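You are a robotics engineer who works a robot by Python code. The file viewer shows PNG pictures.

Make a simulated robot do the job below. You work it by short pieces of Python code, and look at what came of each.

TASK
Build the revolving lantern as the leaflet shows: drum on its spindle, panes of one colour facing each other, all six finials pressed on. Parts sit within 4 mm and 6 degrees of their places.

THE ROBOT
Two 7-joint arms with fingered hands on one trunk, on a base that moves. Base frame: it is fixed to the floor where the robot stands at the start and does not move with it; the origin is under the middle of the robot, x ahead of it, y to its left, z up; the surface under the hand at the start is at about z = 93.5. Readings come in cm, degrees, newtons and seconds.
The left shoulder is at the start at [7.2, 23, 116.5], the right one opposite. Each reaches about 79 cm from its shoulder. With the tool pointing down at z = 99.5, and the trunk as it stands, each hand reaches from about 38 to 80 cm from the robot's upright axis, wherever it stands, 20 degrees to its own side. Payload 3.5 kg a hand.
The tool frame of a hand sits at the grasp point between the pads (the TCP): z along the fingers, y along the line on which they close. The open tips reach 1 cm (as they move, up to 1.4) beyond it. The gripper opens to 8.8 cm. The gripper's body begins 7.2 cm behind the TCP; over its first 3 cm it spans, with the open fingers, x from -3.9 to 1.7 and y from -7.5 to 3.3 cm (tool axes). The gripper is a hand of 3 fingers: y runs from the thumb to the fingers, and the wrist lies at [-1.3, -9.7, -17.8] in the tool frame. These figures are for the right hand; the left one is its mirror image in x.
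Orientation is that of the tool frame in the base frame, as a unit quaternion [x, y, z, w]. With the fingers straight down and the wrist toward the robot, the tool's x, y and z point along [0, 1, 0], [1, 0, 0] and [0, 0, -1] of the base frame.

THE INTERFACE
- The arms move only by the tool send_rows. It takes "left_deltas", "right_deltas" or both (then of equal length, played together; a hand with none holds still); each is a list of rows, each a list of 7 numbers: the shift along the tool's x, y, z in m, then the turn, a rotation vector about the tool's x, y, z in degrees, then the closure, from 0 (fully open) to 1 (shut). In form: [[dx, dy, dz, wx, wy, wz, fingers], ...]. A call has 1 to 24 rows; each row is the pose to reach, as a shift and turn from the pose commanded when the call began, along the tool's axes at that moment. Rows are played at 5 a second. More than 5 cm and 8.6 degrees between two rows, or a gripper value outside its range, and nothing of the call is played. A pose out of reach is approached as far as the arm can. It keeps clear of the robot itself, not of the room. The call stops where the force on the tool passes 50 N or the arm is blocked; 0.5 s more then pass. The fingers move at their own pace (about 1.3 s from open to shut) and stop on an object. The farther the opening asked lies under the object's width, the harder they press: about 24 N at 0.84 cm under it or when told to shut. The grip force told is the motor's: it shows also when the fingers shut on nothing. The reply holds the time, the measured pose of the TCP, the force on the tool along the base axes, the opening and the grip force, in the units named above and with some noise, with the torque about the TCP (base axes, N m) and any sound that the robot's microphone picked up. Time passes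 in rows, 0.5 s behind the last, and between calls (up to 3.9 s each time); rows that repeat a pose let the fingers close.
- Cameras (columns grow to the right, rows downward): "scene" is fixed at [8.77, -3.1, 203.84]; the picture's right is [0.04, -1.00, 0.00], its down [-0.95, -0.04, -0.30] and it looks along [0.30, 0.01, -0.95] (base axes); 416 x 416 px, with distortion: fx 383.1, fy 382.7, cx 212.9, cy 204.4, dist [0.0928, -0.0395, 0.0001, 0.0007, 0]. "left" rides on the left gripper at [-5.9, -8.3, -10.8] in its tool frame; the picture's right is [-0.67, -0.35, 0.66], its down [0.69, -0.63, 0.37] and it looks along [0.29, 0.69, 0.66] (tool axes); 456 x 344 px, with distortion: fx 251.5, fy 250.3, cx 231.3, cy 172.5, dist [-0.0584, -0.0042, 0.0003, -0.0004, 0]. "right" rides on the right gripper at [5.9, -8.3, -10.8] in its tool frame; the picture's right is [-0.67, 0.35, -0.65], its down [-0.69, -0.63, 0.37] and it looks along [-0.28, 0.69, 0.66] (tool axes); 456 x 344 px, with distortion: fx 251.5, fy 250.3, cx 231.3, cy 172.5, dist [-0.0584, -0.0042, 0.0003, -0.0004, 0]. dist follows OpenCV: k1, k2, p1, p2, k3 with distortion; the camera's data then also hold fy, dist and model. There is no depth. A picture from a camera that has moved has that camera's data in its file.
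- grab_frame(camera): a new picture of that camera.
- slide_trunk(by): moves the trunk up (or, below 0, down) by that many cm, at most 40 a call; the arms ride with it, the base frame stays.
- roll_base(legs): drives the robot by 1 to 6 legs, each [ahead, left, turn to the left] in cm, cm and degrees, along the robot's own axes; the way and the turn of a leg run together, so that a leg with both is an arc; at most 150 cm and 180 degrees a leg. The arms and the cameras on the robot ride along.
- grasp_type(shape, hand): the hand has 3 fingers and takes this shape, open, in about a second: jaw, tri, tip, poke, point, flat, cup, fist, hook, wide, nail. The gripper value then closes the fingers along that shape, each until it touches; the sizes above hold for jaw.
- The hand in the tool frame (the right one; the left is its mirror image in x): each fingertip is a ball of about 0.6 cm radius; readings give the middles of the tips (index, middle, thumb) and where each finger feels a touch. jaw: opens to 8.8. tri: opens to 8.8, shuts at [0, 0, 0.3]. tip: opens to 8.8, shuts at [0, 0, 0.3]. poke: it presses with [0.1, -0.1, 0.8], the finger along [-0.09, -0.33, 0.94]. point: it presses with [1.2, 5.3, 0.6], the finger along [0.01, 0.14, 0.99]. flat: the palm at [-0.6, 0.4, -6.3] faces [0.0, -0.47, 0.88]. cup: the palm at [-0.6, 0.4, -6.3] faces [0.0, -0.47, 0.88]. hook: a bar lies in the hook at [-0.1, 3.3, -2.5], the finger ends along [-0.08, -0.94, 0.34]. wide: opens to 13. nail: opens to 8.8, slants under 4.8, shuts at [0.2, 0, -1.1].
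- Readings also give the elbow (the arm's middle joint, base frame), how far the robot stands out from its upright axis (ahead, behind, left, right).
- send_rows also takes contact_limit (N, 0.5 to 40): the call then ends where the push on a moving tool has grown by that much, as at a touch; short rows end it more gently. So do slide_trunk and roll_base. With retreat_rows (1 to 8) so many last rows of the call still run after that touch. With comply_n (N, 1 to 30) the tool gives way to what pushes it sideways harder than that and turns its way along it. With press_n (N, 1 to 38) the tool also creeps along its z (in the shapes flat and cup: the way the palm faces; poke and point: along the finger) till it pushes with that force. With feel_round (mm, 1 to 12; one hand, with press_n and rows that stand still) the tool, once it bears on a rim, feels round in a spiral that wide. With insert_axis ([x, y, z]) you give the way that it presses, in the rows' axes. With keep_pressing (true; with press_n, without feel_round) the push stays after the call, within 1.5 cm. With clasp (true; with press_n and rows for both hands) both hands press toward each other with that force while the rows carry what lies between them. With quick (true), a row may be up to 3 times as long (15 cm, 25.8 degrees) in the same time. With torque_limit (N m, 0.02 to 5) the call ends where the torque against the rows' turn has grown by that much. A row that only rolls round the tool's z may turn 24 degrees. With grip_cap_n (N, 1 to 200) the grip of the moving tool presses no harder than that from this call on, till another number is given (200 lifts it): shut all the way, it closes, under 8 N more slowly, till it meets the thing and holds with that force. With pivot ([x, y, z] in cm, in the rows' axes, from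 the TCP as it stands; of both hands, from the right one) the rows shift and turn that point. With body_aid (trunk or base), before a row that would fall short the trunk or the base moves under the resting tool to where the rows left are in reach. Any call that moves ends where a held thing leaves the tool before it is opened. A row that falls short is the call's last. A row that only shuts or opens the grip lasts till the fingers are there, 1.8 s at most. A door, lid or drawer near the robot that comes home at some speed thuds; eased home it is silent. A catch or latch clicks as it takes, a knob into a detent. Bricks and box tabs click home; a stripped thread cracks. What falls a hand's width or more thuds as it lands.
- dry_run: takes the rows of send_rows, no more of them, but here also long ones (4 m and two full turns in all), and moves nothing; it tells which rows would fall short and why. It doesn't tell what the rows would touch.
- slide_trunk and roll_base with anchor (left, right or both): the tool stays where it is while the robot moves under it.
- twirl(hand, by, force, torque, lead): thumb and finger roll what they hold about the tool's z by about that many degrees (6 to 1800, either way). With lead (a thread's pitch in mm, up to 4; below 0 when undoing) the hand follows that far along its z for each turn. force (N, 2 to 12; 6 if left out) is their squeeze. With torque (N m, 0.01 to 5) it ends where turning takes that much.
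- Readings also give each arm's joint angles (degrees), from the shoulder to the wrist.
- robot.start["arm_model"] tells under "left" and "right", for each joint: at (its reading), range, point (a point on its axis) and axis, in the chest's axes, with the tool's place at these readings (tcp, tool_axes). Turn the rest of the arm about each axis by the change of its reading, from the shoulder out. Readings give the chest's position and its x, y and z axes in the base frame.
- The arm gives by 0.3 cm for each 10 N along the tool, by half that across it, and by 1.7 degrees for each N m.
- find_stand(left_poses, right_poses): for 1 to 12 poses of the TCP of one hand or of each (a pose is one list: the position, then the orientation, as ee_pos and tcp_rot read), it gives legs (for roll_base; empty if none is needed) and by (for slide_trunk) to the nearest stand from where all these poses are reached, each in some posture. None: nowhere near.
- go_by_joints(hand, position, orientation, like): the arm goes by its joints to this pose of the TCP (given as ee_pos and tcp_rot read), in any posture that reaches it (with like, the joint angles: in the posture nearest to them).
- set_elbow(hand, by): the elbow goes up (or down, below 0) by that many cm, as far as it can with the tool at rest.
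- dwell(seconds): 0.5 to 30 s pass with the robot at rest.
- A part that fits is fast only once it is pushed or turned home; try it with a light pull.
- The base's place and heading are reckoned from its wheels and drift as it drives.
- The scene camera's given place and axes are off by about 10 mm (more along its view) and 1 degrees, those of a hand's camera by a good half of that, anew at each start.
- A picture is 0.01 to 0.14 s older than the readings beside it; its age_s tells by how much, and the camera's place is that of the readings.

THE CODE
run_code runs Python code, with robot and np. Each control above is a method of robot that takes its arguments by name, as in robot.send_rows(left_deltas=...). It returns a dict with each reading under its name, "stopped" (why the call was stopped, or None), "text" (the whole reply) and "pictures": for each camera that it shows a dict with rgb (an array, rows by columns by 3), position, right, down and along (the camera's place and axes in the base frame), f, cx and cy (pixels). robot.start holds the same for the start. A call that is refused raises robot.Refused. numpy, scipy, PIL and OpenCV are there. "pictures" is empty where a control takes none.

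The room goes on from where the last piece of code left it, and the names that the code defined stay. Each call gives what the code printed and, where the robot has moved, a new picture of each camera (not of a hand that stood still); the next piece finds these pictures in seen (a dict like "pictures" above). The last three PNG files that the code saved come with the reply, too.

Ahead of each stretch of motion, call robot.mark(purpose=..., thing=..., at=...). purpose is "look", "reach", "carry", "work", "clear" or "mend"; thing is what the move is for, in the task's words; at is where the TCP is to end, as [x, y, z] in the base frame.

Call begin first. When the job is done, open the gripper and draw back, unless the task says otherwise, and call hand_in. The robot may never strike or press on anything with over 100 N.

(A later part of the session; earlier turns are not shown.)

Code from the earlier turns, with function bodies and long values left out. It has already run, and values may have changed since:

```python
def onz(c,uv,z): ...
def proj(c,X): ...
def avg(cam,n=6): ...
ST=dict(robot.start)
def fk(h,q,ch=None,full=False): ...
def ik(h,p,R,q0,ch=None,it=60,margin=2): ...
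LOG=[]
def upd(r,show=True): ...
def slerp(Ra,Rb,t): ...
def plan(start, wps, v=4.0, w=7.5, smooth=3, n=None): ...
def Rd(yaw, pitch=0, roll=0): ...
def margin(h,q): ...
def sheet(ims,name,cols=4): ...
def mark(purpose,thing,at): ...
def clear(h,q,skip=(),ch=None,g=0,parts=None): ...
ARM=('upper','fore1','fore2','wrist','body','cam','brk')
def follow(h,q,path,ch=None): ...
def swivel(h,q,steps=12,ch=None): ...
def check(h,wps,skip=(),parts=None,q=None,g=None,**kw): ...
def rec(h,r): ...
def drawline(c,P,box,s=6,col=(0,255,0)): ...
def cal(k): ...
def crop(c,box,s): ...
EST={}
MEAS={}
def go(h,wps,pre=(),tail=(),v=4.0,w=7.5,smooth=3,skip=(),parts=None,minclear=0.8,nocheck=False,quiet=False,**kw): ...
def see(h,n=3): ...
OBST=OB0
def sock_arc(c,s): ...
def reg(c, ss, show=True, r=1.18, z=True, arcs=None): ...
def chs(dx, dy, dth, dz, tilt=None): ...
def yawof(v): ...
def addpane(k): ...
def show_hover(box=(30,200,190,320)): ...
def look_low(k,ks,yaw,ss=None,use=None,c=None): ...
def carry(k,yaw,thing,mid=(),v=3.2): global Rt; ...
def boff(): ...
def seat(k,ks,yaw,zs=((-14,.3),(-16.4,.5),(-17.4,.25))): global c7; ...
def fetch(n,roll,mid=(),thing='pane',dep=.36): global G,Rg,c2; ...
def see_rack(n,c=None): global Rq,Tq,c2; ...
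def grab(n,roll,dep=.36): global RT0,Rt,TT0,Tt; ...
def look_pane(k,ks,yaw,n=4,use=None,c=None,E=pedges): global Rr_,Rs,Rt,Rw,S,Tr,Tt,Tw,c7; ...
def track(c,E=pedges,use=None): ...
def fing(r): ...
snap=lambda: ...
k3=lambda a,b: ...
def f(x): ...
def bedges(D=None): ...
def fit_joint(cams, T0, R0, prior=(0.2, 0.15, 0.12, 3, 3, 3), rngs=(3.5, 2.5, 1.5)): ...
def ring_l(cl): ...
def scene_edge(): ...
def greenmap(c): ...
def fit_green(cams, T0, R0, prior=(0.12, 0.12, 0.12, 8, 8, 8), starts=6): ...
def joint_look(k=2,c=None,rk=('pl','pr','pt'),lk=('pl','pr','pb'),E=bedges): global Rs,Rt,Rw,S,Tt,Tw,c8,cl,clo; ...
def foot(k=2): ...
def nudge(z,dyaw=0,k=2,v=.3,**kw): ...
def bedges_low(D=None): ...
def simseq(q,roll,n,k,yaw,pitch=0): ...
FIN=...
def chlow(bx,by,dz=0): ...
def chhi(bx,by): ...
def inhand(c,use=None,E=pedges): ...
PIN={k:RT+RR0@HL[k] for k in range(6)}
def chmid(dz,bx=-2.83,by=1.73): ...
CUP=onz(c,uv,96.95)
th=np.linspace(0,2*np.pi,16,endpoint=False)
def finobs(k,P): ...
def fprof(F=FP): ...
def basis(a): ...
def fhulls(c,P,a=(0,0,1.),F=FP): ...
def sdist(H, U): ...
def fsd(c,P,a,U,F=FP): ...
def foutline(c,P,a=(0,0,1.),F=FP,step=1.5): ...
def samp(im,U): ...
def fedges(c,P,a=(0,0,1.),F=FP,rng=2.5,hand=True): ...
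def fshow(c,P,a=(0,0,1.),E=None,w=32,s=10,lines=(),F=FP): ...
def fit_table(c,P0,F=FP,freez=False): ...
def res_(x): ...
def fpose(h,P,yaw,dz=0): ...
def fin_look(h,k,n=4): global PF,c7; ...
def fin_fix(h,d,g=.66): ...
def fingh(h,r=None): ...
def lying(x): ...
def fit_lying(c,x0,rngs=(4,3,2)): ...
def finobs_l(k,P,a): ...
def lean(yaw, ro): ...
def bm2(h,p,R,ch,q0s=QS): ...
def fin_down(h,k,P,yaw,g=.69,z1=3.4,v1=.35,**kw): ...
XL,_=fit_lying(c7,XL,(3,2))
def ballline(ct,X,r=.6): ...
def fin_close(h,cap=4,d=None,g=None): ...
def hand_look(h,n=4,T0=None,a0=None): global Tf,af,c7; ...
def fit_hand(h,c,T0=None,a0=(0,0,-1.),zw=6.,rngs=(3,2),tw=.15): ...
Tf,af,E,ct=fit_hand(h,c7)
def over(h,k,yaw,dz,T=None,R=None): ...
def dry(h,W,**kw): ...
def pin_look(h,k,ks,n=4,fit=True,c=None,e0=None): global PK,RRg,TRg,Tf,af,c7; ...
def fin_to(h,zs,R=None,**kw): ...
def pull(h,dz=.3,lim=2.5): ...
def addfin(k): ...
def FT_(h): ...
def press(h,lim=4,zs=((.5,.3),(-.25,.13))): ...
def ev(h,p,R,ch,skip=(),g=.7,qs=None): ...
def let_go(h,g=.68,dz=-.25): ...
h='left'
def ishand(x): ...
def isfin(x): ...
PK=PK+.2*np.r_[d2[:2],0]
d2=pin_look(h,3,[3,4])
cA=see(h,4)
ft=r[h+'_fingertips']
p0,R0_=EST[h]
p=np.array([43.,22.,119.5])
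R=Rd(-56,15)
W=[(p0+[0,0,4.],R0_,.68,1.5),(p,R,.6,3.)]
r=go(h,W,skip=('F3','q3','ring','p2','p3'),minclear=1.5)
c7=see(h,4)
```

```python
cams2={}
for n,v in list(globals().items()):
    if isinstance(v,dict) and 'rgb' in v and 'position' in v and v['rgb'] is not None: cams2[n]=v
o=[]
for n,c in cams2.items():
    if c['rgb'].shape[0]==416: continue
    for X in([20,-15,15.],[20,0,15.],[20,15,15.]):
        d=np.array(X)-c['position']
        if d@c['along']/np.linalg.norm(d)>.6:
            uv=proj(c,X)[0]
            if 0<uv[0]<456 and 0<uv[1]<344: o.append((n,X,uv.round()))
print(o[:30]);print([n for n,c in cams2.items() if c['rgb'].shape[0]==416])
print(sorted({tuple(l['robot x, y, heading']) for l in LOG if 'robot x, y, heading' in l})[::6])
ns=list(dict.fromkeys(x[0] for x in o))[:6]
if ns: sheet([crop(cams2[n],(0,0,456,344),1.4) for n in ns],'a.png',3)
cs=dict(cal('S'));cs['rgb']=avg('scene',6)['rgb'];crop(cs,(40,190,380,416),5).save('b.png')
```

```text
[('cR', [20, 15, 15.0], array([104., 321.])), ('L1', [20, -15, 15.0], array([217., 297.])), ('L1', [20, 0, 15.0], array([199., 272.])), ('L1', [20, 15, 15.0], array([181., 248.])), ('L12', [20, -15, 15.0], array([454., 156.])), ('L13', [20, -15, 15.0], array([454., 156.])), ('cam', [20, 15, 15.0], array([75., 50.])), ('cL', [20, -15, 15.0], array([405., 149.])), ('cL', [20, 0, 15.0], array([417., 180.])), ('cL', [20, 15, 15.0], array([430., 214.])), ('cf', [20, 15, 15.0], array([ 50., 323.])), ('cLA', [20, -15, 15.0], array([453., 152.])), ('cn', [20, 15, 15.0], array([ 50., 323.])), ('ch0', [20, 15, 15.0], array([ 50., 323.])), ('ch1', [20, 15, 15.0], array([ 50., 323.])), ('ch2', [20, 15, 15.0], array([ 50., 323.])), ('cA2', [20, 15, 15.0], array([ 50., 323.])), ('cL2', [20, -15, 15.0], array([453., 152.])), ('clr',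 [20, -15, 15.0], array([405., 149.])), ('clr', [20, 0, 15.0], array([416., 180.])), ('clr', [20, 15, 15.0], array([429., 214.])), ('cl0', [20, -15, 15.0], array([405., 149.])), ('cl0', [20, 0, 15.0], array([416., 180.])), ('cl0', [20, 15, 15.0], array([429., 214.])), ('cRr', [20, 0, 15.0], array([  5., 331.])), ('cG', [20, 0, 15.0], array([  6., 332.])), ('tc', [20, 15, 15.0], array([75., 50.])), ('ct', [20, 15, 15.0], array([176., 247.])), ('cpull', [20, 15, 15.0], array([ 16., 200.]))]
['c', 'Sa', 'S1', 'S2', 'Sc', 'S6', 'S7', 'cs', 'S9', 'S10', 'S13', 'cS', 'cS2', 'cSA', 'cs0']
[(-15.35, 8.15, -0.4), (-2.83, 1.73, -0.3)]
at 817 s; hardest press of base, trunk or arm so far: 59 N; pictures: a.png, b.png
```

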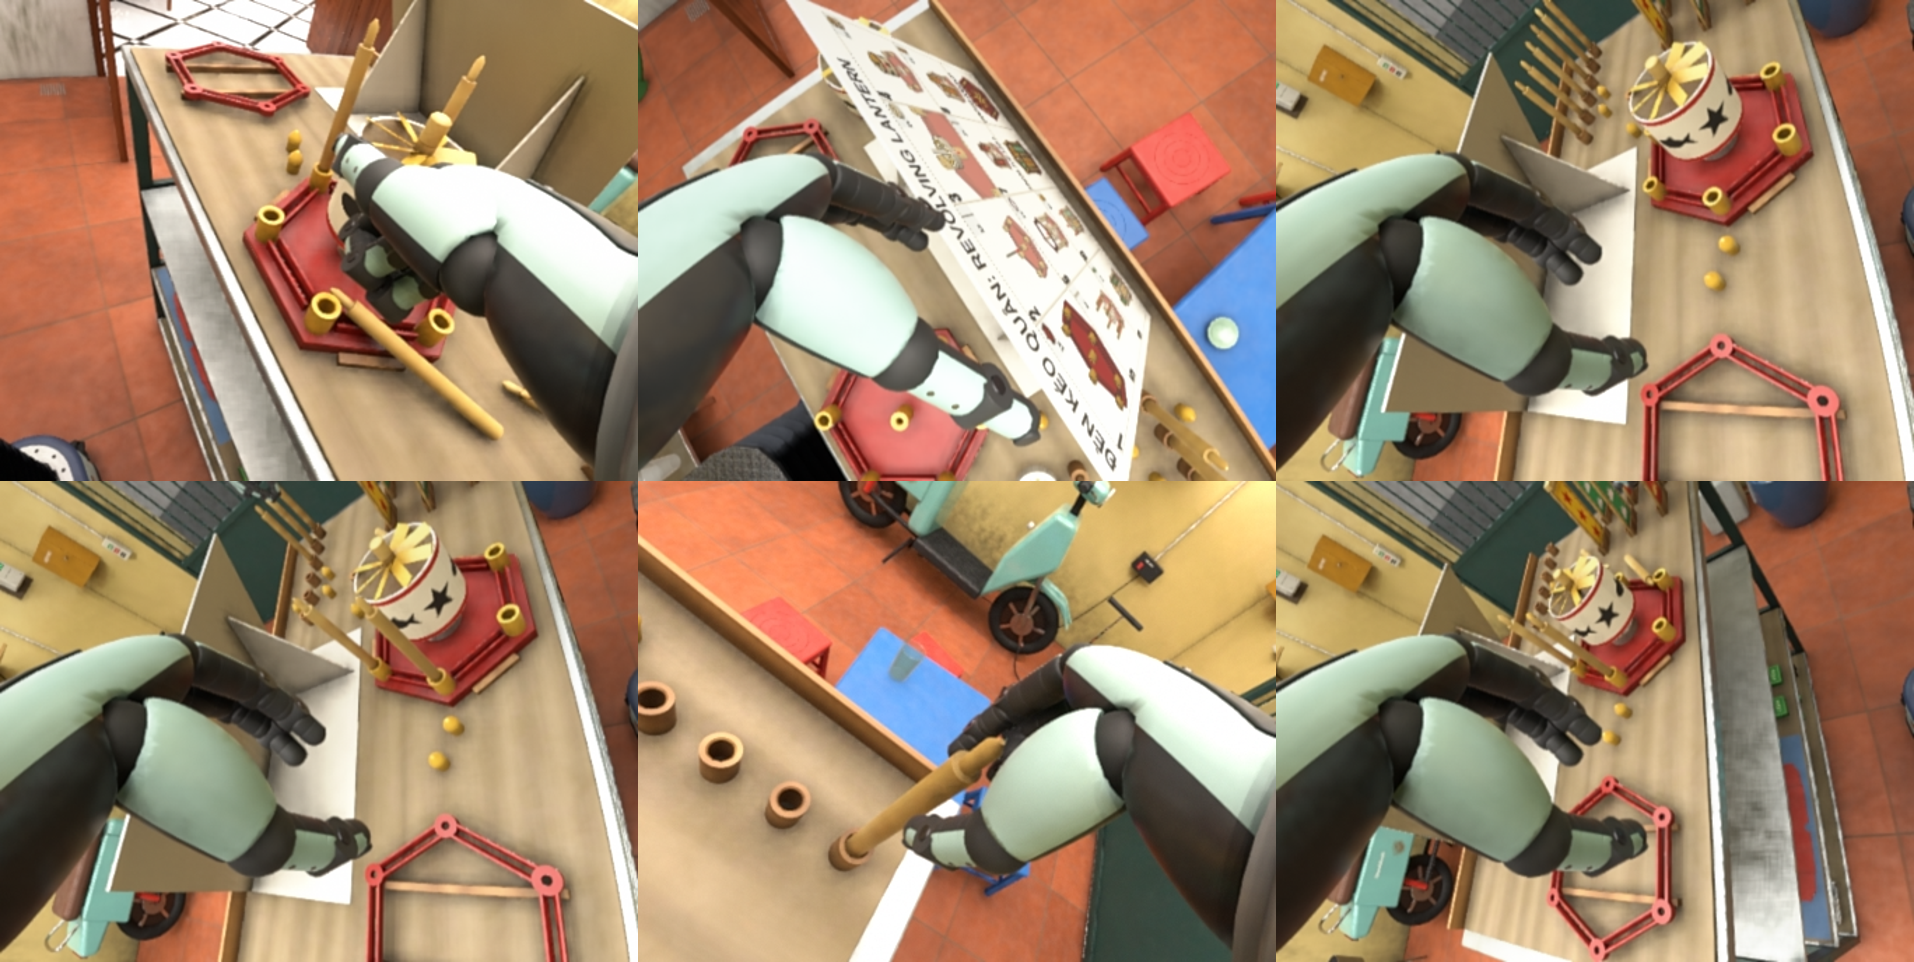

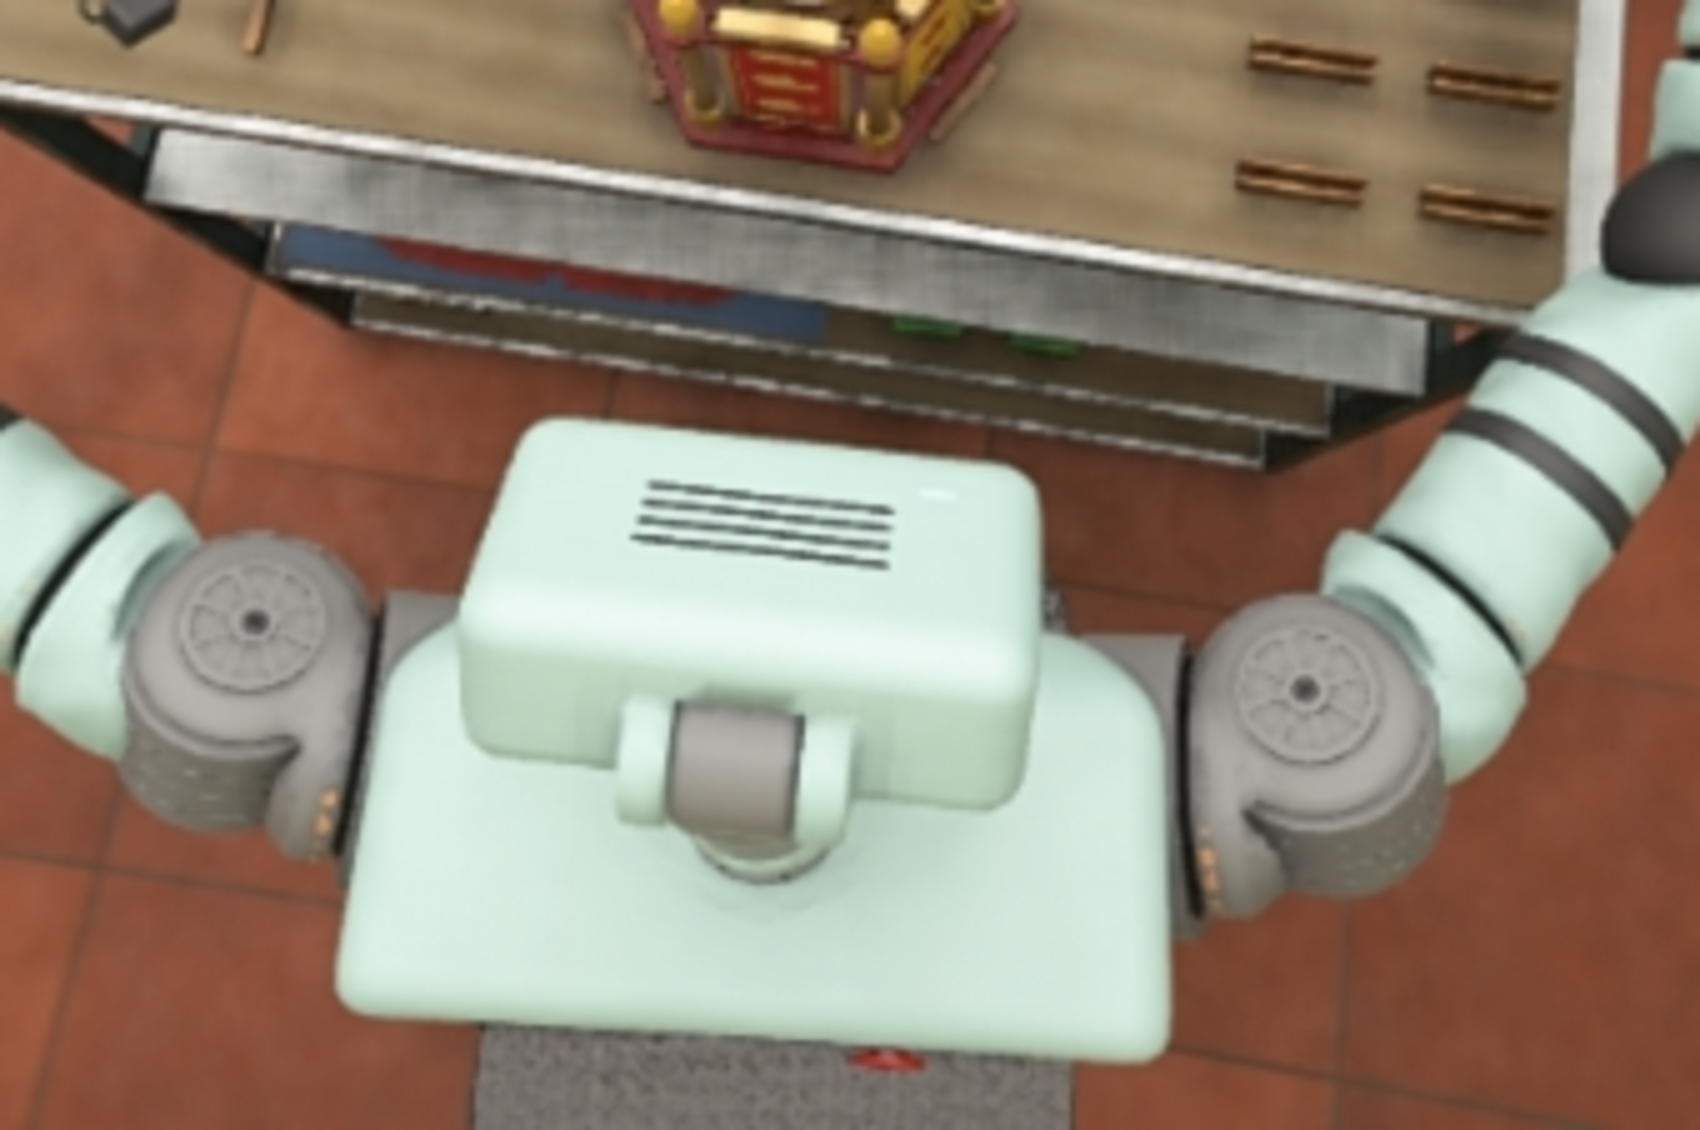

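```python
print(onz(cal('S'),[(252,312)],15),onz(cal('S'),[(200,267),(293,283)],8))
mark('reach','finial',[71.5,-19,102.4])
r=upd(robot.roll_base(legs=[[0,-5,18]]))
print(r['stopped'],r['robot x, y, heading'],r['hardest press of base, trunk or arm so far']);BASE=np.array(r['robot x, y, heading'])
for hh in('right','left'): EST[hh]=MEAS[hh]=rec(hh,r);print(hh,MEAS[hh][0],yawof(MEAS[hh][1][:,1]),r[hh+'_joint angles'])
h='right';c7=see(h,4);print(proj(c7,FIN[3]+[0,0,1.5]))
lines=[np.array([[C[0]+1.15*np.cos(t),C[1]+1.15*np.sin(t),96.95] for t in np.r_[th,0]]) for C in CUP[:3]]
drawline(c7,lines,(60,120,330,344),6).save('a.png')
cl=see('left',4);co,e=reg(cl,[2,3],arcs=[sock_arc(cl,2),sock_arc(cl,3)])
```

```text
[[ 11.7  -20.03  15.  ]] [[ 32.15   6.11   8.  ]
 [ 26.88 -40.74   8.  ]]
None [-2.1, -3.13, 18.0] 59 N
right [ 72.22 -18.92 102.63] 55.088213247608046 [74.5, 58.0, -30.6, 50.7, 113.8, -93.6, -6.7]
left [ 35.36  30.23 119.42] -38.180841000055906 [71.1, 81.3, -20.6, 110.4, 135.9, -84.0, 21.3]
[[172.7  239.95]]
  reg [-0.14 -0.13  0.08] 25.0
at 818 s; hardest press of base, trunk or arm so far: 59 N; pictures: scene, right, left, a.png
```

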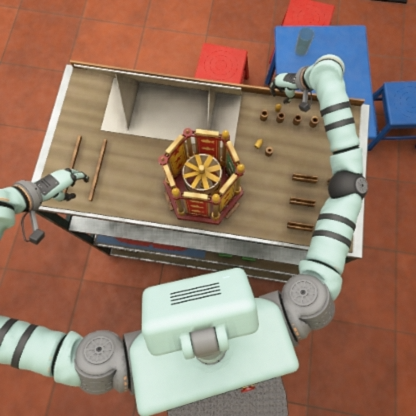

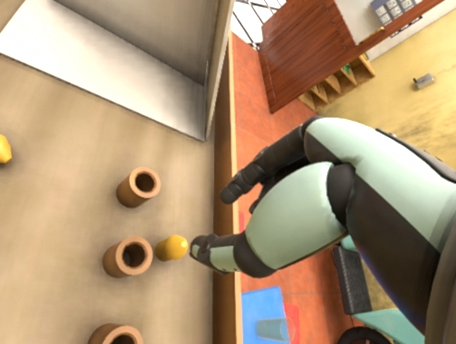

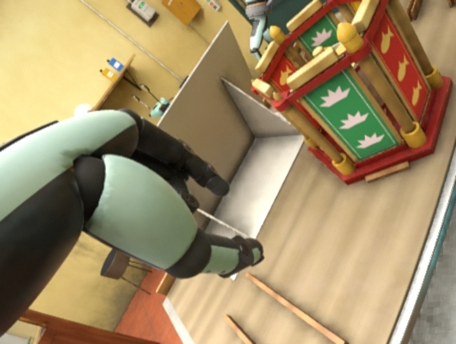

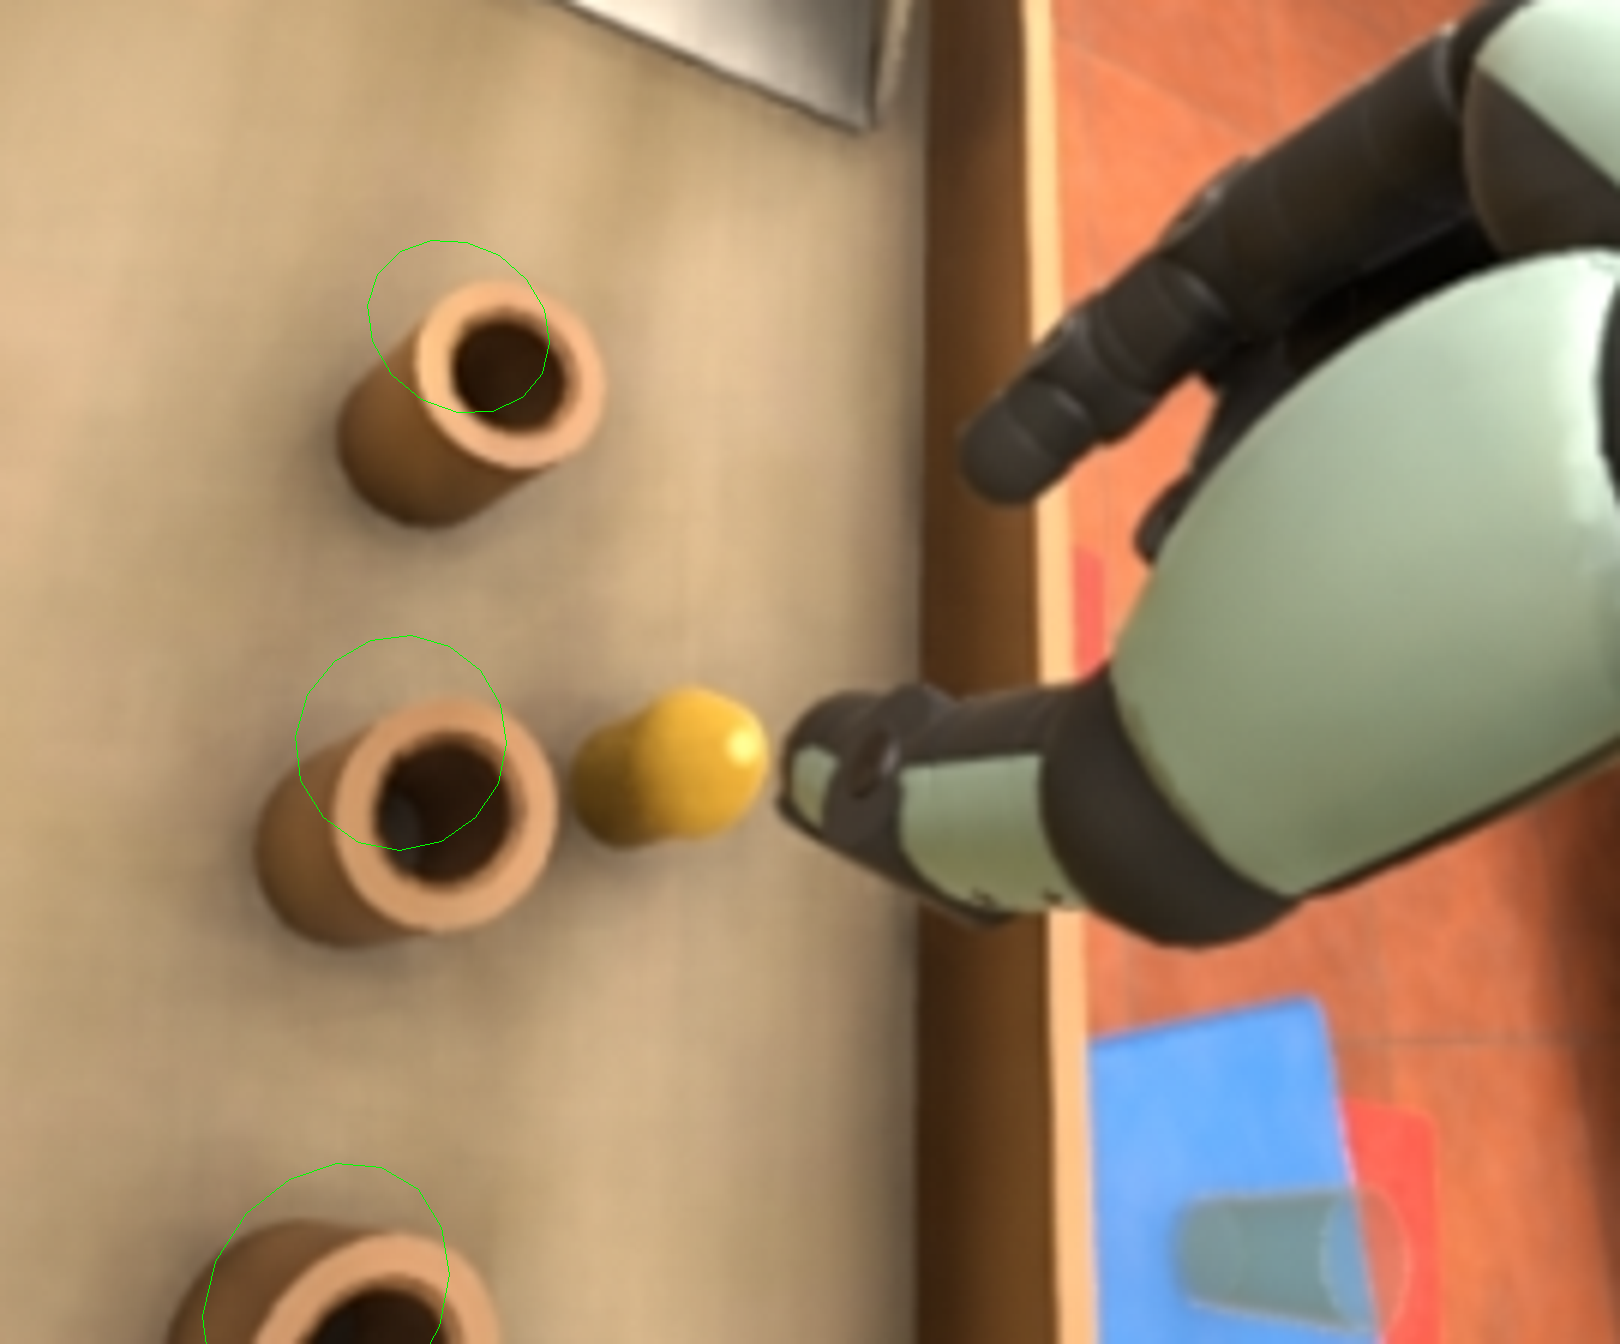

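```python
X0_=onz(c7,[(171,248)],96.0)[0];A3=fit_table(c7,np.r_[X0_[:2],94.45]);print(A3[0],A3[2])
for zt in(96.95,97.2,97.45): print(zt,onz(c7,[(144.5,182),(133.8,255.2)],zt)[:,:2].round(2).tolist())
print(onz(c7,[(130,193.5),(118,262)],94.45)[:,:2].round(2).tolist())
CUP2=onz(c7,[(144.5,182),(133.8,255.2),(121.5,347)],97.2)
for i,C in enumerate(CUP2): OBST['c%d'%i]=np.array([[C[0]+1.2*np.cos(t),C[1]+1.2*np.sin(t),z] for t in th for z in(95,96,97.3)])
FIN[3]=A3[0];finobs(3,FIN[3])
for y in(50,55,60,65,70):
    p,R=fpose(h,FIN[3],y);q,e=ik(h,p,R,np.array(ST[h+'_joint angles']));print(y,round(e,2),round(margin(h,q)),q.round(),clear(h,q,('f3',),g=.7),clear(h,q,('f3',),g=.84))
fshow(c7,A3[0],E=A3[1],w=50,lines=[np.array([[C[0]+1.2*np.cos(t),C[1]+1.2*np.sin(t),97.2] for t in np.r_[th,0]]) for C in CUP2]).save('a.png')
print(onz(c7,[(215,250),(231,250),(237,250)],94.45),onz(c7,[(231,250),(237,250)],98.))
```

```text
[ 72.91 -19.5   94.45] 0.3601928081534038
96.95 [[69.99, -14.96], [69.44, -20.23]]
97.2 [[69.88, -15.07], [69.34, -20.26]]
97.45 [[69.78, -15.18], [69.24, -20.29]]
[[69.87, -15.07], [69.28, -20.37]]
50 0.0 48 [ 68.  55. -31.  50. 107. -82. -10.] (np.float64(0.4), 'thumb2', 'c1') (np.float64(0.4), 'thumb2', 'c1')
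55 0.0 43 [ 69.  54. -30.  45. 110. -85. -17.] (np.float64(0.6), 'thumb2', 'c1') (np.float64(0.6), 'thumb2', 'c1')
60 0.0 37 [ 71.  52. -29.  39. 112. -89. -23.] (np.float64(0.8), 'thumb', 'c1') (np.float64(0.8), 'thumb', 'c1')
65 0.0 30 [ 75.  50. -28.  32. 115. -93. -31.] (np.float64(1.0), 'thumb2', 'c1') (np.float64(1.0), 'thumb2', 'c1')
70 0.01 18 [ 80.  47. -28.  20. 116. -97. -40.] (np.float64(1.2), 'thumb2', 'c1') (np.float64(1.2), 'thumb2', 'c1')
[[ 78.15 -19.45  94.45]
 [ 80.16 -19.45  94.45]
 [ 80.98 -19.44  94.45]] [[ 76.97 -20.    98.  ]
 [ 77.64 -20.    98.  ]]
at 818 s; hardest press of base, trunk or arm so far: 59 N; pictures: a.png
```

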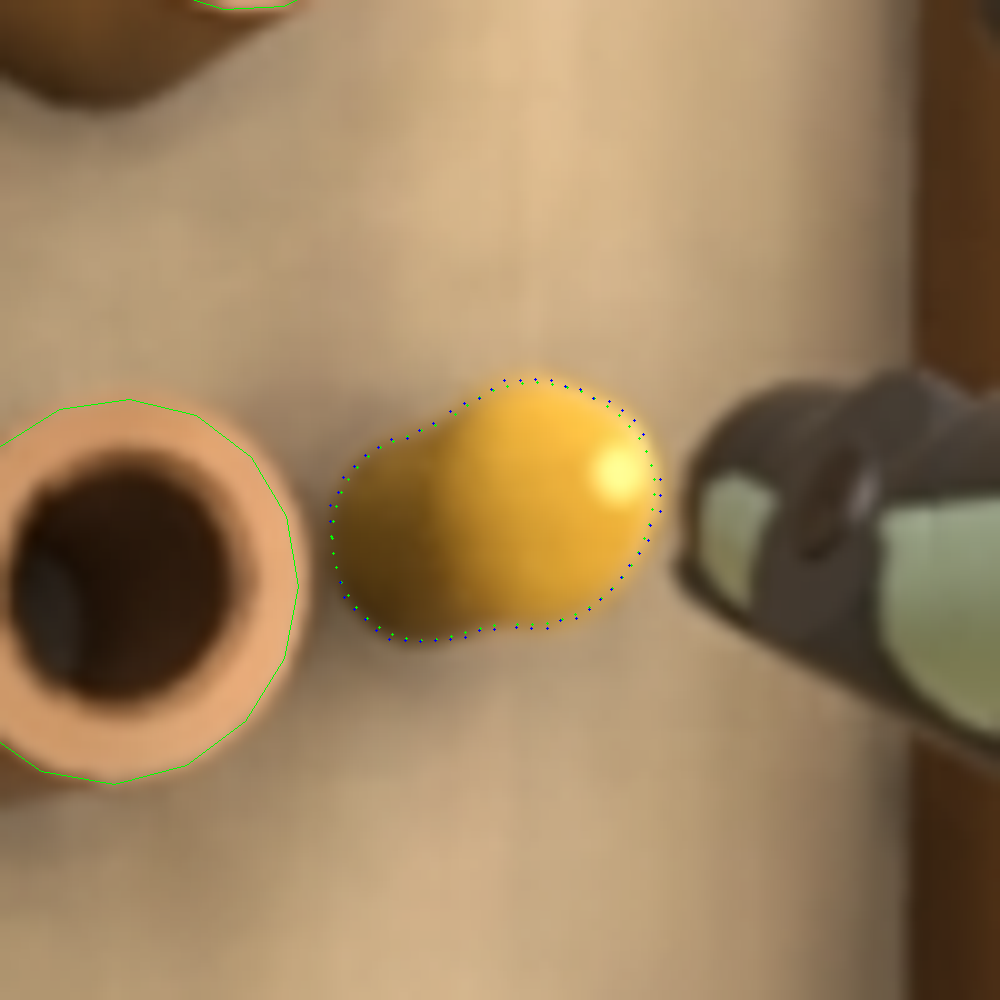

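```python
r=fin_down(h,3,A3[0],63,g=.68,v1=1.5,contact_limit=3,minclear=.5)
d=fin_look(h,3);X=fit_table(c7,PF,freez=True)[0];p,R=MEAS[h];print('   free',(R.T@(X-p)).round(2))
```

```text
plan 9 rows, clear (np.float64(0.9), 'thumb2', 'c1') margin 33 dq 6
 t 822.4 stop: - | at [ 72.8  -19.23  95.39] err [-0.23  0.2  -0.21] F [-0.6, -0.2, -0.5] open 2.73 gf 0.2 touch None
  finial [ 72.7  -19.43  94.45] n 61 rms 0.44 in tool [-0.   -0.23  0.94] off [-0.08 -0.11 -0.21] tilt [-0. -0.] [[-0.01, 2.06, 0.4], [-0.66, -0.31, -4.01], [0.02, -2.0, 0.25]]
   free [ 0.03 -0.28  0.88]
at 822 s; hardest press of base, trunk or arm so far: 59 N; pictures: scene, right, a.png
```

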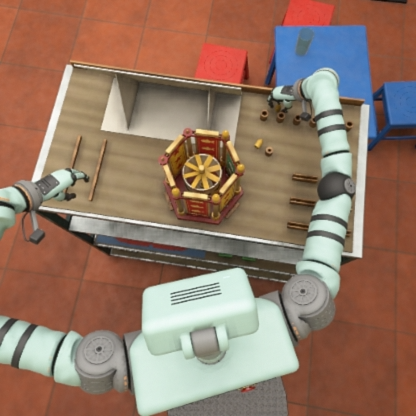

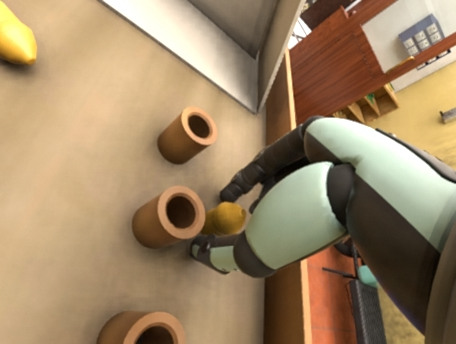

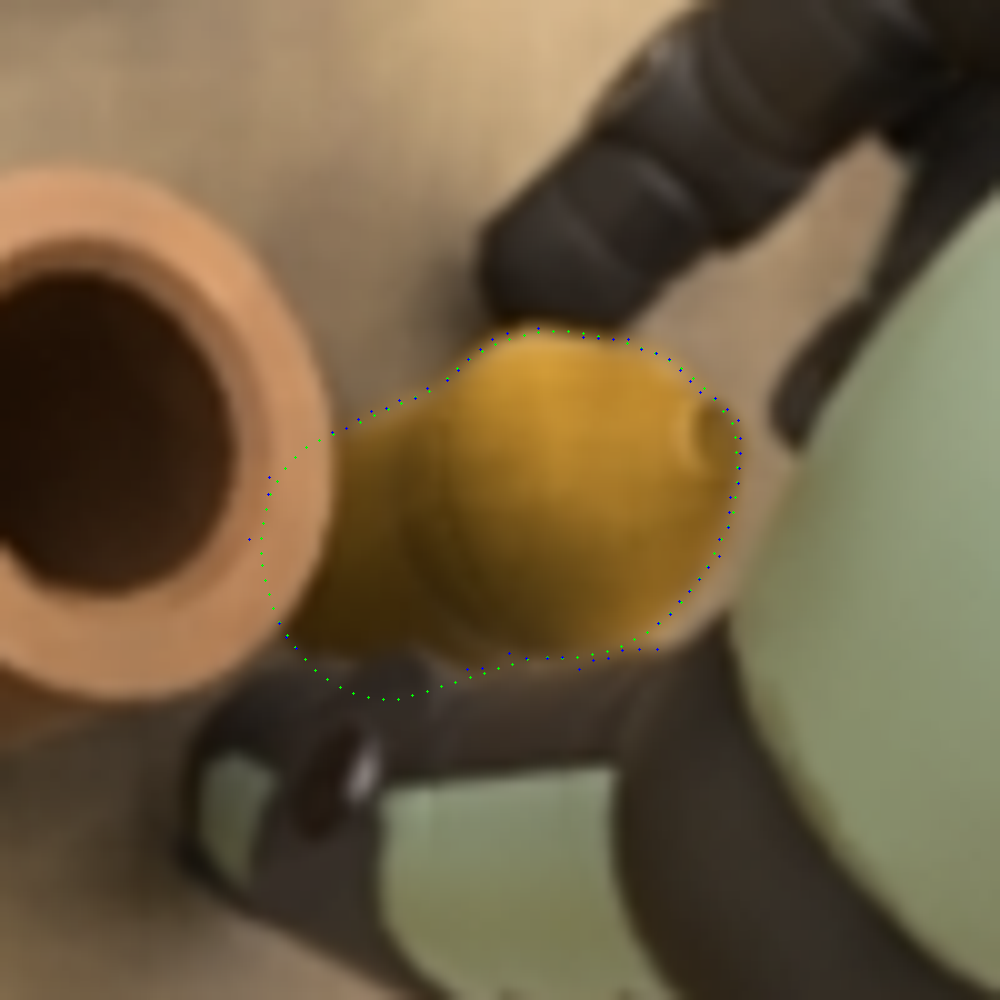

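```python
r=fin_fix(h,np.array([-.05,-.08,-.2]),g=.68)
d=fin_look(h,3);assert abs(d[0])<.16 and abs(d[1])<.25 and abs(d[2])<.22,d
r=fin_close(h,4)
hand_look(h,T0=FT_(h)+d);T0=Tf.copy()
ft=np.array(r[h+'_fingertips']);assert ft[0][1]-ft[2][1]>2.3
OBST.pop('f3')
p0,R0_=EST[h];mark('carry','finial',PIN[2]+[0,0,3.5])
r=go(h,[(p0+[0,0,.8],R0_,1.,.3),(p0+[0,0,4.5],R0_,1.,1.3)],minclear=.3);fingh(h,r);hand_look(h,T0=Tf)
p0,R0_=EST[h];p,R=over(h,2,84.5,2.3);p=p+[-.1,-.1,0]
W=[(p0+[-8,0,12],slerp(R0_,R,.2),1.,3.5),(np.r_[54,-11,120.5],slerp(R0_,R,.5),1.,3.5),(np.r_[47.5,2,120.5],R,1.,3.5),(p+[0,-1.5,2.3],R,1.,3.),(p,R,1.,.9)]
q,_,_=check(h,W);check(h,W,skip=('q2','p2','p1'));dry(h,W);print(clear(h,q,parts=ARM))
```

```text
t 822.9 stop: - | at [ 72.98 -19.34  95.74] err [ 0.17 -0.02  0.15] F [0.0, -0.2, -0.2] open 2.73 gf 0.0 touch None
  finial [ 72.88 -19.42  94.45] n 64 rms 0.43 in tool [ 0.06 -0.12  1.29] off [-0.02  0.    0.14] tilt [-0. -0.] [[-0.01, 2.06, 0.4], [-0.66, -0.31, -4.01], [0.02, -2.0, 0.25]]
   824.3 open 0.93 gf 4.1 [[-0.03, 1.16, 0.41], [-0.67, -0.26, -4.4], [0.03, -1.39, 0.33]] [[0.04, 0.69, 0.32], None, [0.0, -0.97, 0.31]]
None [0.0, -0.2, 0.1] [ 72.96 -19.34  95.79]
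  in hand [-0.06 -0.09  1.28] tilt [ 3.7 -0.3] mid [ 0.   -0.12  0.37] n 42 rms 0.55
plan 8 rows, clear (np.float64(0.8), 'thumb2', 'c1') margin 34 dq 3
 t 826.3 stop: - | at [ 72.75 -19.43 100.17] err [-0.12 -0.1   0.02] F [0.7, -0.1, -0.4] open 0.93 gf 4.2 touch [[-0.01, 0.71, 0.4], None, [0.01, -0.94, 0.36]]
   826.3 open 0.93 gf 4.2 [[-0.03, 1.16, 0.41], [-0.69, -0.28, -4.61], [0.03, -1.39, 0.33]] [[-0.01, 0.71, 0.4], None, [0.01, -0.94, 0.36]]
  in hand [ 0.06 -0.22  1.31] tilt [-0.9  3.7] mid [ 0.   -0.12  0.37] n 56 rms 0.37
check right rows 21 ikerr 0.01 margin 22 dq 7 clear (np.float64(1.5), 'fing2', 'q2') q [  97.   39.  -42.   86.  123. -102.   34.] elbow [ 42. -21. 119.]
check right rows 21 ikerr 0.01 margin 22 dq 7 clear (np.float64(2.5), 'fing2', 'ring') q [  97.   39.  -42.   86.  123. -102.   34.] elbow [ 42. -21. 119.]
every row is in reach
right fingertips at the last pose, as now bent (base frame): [[46.0, 14.0, 116.4], [46.6, 12.5, 121.4], [45.8, 11.5, 116.5]]
(np.float64(4.0), 'fore1', 'F5')
at 826 s; hardest press of base, trunk or arm so far: 59 N; pictures: scene, right, a.png
```

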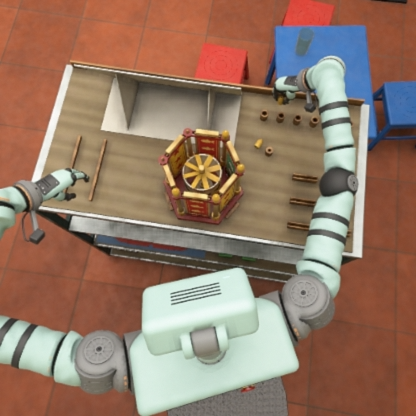

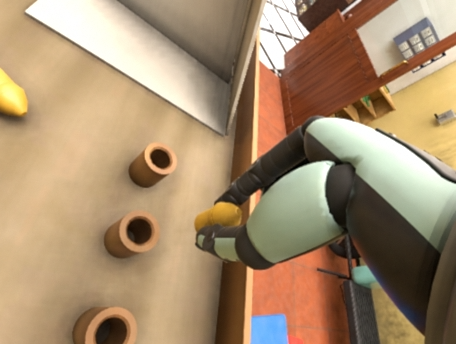

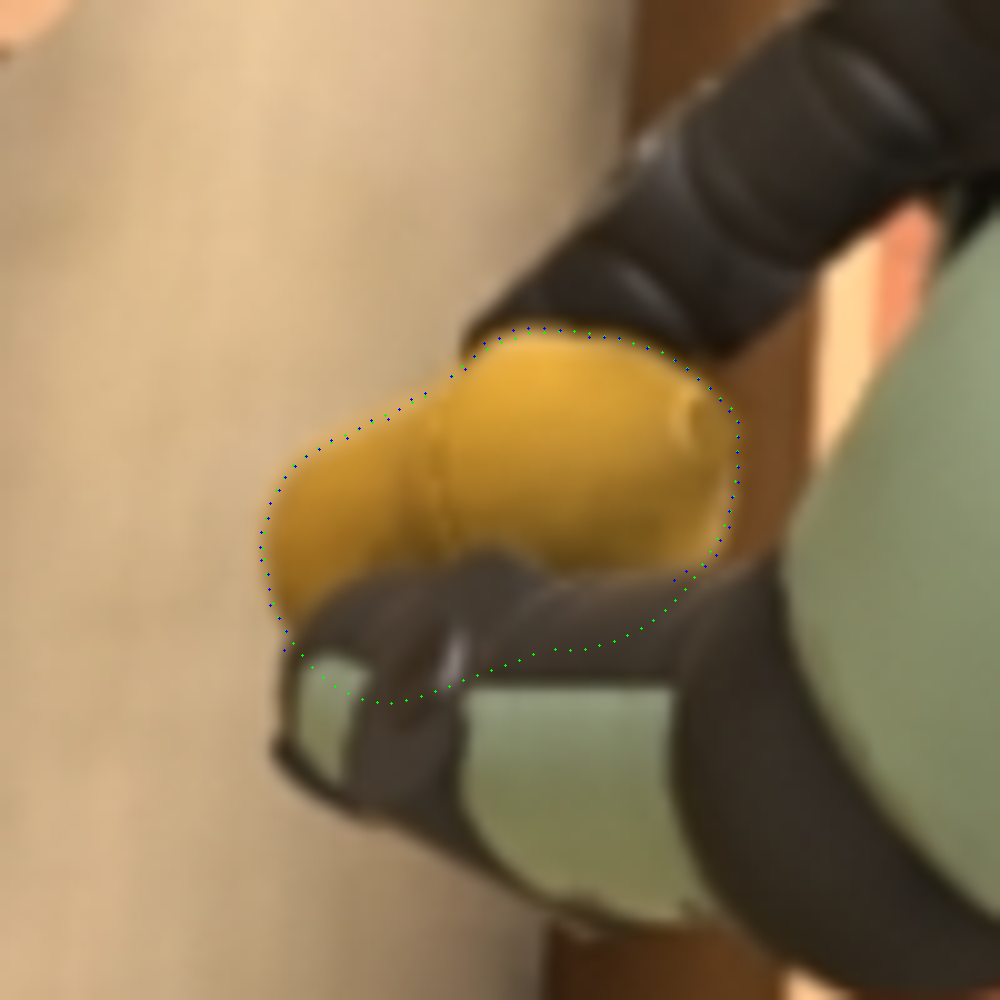

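```python
qn=np.array(ST[h+'_joint angles'])
for k,y,ro in((2,84.5,0),(1,24.5,0),(1,24.5,40),(1,35,40),(2,84.5,40),(2,75,40)):
    R=lean(y,ro);p=PIN[k]+[0,0,1.]-R@[0,0,.3]
    f=follow(h,qn,plan((*EST[h],1),[(np.r_[56,-12,121.],slerp(EST[h][1],R,.5),1),(p+[0,0,4],R,1),(p,R,1)]));q=f[-1][0]
    print(k,y,ro,'end',q.round(),round(margin(h,q)),clear(h,q,(),g=.84,parts=[x for x in ARM if x!='body']),'elbow',fk(h,q,full=True)[2][3].round(),'path',min(clear(h,a,(),g=.84,parts=[x for x in ARM if x!='body']) for a,_,_ in f))
    print('     swivel',[(round(margin(h,a)),float(clear(h,a,(),g=.84,parts=('fore1','fore2','upper'))[0]),round(fk(h,a,full=True)[2][3][2])) for a in swivel(h,q,4)])
print(ARM)
```

```text
2 84.5 0 end [  94.   39.  -42.   89.  120. -100.   34.] 44 (np.float64(2.8), 'fore1', 'F5') elbow [ 43. -21. 118.] path (np.float64(2.8), 'fore1', 'F5')
     swivel [(34, 9.1, 126), (37, 7.7, 124), (39, 6.1, 122), (42, 4.5, 120), (44, 2.8, 118), (45, 1.0, 115), (47, -0.8, 114), (40, -2.6, 112), (31, -4.4, 110)]
1 24.5 0 end [ 102.   49.  -57.   93.  105. -109.   93.] 51 (np.float64(7.3), 'fore1', 'F5') elbow [ 42. -25. 122.] path (np.float64(7.3), 'fore1', 'F5')
     swivel [(47, 11.4, 131), (51, 10.6, 129), (51, 9.8, 127), (51, 8.8, 125), (51, 7.3, 122), (48, 5.7, 120), (40, 4.0, 118), (32, 2.2, 116), (24, 0.4, 114)]
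1 24.5 40 end [ 116.   34.  -77.   85.  110. -136.   97.] 28 (np.float64(3.5), 'cam', 'p2') elbow [ 40. -16. 126.] path (np.float64(3.5), 'cam', 'p2')
     swivel [(35, 9.0, 134), (40, 8.9, 133), (44, 8.8, 131), (36, 7.2, 129), (28, 5.5, 126), (20, 3.6, 124), (11, 1.9, 122), (3, 0.4, 120), (2, 0.3, 120)]
1 35 40 end [ 111.   38.  -71.   92.  102. -131.   86.] 33 (np.float64(2.8), 'cam', 'p2') elbow [ 41. -18. 125.] path (np.float64(2.8), 'cam', 'p2')
     swivel [(38, 8.3, 134), (43, 8.3, 132), (48, 8.1, 129), (41, 6.3, 127), (33, 4.4, 125), (25, 2.5, 122), (17, 0.6, 120), (9, -1.3, 118), (2, -2.7, 116)]
2 84.5 40 end [  96.   40.  -50.  113.   88. -105.   41.] 31 (np.float64(2.2), 'fore1', 'F5') elbow [ 42. -21. 119.] path (np.float64(2.2), 'fore1', 'F5')
     swivel [(31, 8.2, 129), (31, 7.7, 127), (31, 6.3, 124), (31, 4.3, 121), (31, 2.2, 119), (32, 0.1, 116), (32, -1.7, 113), (32, -3.2, 110), (28, -3.6, 108)]
2 75 40 end [ 101.   39.  -56.  111.   90. -111.   54.] 33 (np.float64(2.8), 'fore1', 'F5') elbow [ 42. -20. 121.] path (np.float64(2.8), 'fore1', 'F5')
     swivel [(33, 8.6, 132), (33, 8.3, 129), (33, 7.0, 126), (33, 4.9, 124), (33, 2.8, 121), (33, 0.6, 118), (34, -1.4, 115), (29, -2.8, 112), (21, -4.0, 109)]
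('upper', 'fore1', 'fore2', 'wrist', 'body', 'cam', 'brk')
at 826 s; hardest press of base, trunk or arm so far: 59 N; pictures: none, as the robot has not moved
```

```python
mark('carry','finial',PIN[2]+[0,0,3.5])
r=go(h,W[:2]);fingh(h,r);print(r[h+'_joint angles'],r[h+'_elbow'])
pe,Re=over(h,2,84.5,0)
q,_,_=check(h,W[2:]+[(pe,Re,1.)],parts=('fore1','fore2','upper','cam','wrist'))
```

```text
plan 11 rows, clear (np.float64(3.3), 'thumb2', 'c1') margin 21 dq 7
 t 829.4 stop: - | at [ 53.88 -11.1  120.56] err [-0.12 -0.1   0.06] F [-0.8, -0.8, 0.6] open 0.93 gf 3.9 touch [[-0.04, 0.74, 0.33], None, [-0.04, -0.86, 0.29]]
   829.4 open 0.93 gf 3.9 [[-0.03, 1.16, 0.41], [-0.69, -0.28, -4.61], [0.03, -1.39, 0.33]] [[-0.04, 0.74, 0.33], None, [-0.04, -0.86, 0.29]]
[87.1, 71.7, -31.3, 87.9, 143.6, -113.3, 25.4] [38.09, -38.22, 120.44]
check right rows 13 ikerr 0.02 margin 21 dq 4 clear (np.float64(2.8), 'fore1', 'F5') q [  94.   39.  -42.   88.  120. -100.   34.] elbow [ 42. -21. 118.]
at 829 s; hardest press of base, trunk or arm so far: 59 N; pictures: scene, right
```

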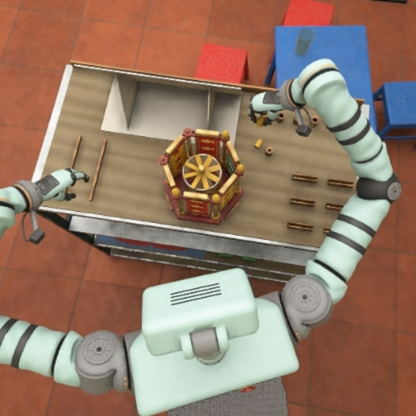

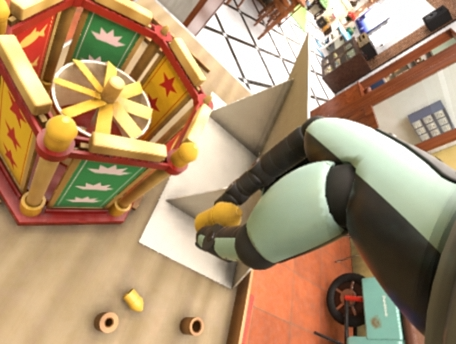

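```python
c7=see(h,3);XL,_=fit_lying(c7,XL,(4,3,2))
r=go(h,W[2:]);fingh(h,r);print(r[h+'_joint angles'],r[h+'_elbow'],r['hardest press of base, trunk or arm so far'])
q,_,_=check(h,[(pe,Re,1.)],parts=('fore1','fore2','upper','cam','wrist'))
d=pin_look(h,2,[2],e0=np.array([-.1,-.1,0]))
```

```text
lying [ 59.16 -12.77 -34.5 ] 42 rms 0.56
plan 13 rows, clear (np.float64(1.5), 'fing2', 'q2') margin 23 dq 4
 t 833.1 stop: - | at [ 46.03  12.87 116.76] err [ 0.09 -0.07  0.15] F [0.6, -1.0, -0.1] open 0.93 gf 3.8 touch [[0.0, 0.67, 0.4], None, [-0.02, -0.82, 0.31]]
   833.1 open 0.93 gf 3.8 [[-0.03, 1.16, 0.41], [-0.69, -0.28, -4.61], [0.03, -1.39, 0.33]] [[0.0, 0.67, 0.4], None, [-0.02, -0.82, 0.31]]
[98.7, 40.5, -43.8, 86.6, 124.5, -100.4, 33.6] [42.25, -21.7, 120.05] 59 N
check right rows 3 ikerr 0.01 margin 41 dq 1 clear (np.float64(3.2), 'fore1', 'F5') q [ 95.  40. -44.  89. 121. -98.  33.] elbow [ 42. -22. 118.]
  in hand [ 0.02 -0.19  1.33] tilt [-0.1  4. ] mid [ 0.   -0.12  0.37] n 53 rms 0.37
  e [ 0.2  -0.02 -0.08] score 151 | base-pin [-0.18 -0.12  2.51] axis lean [0.6 3.8]
at 833 s; hardest press of base, trunk or arm so far: 59 N; pictures: scene, right, a.png
```

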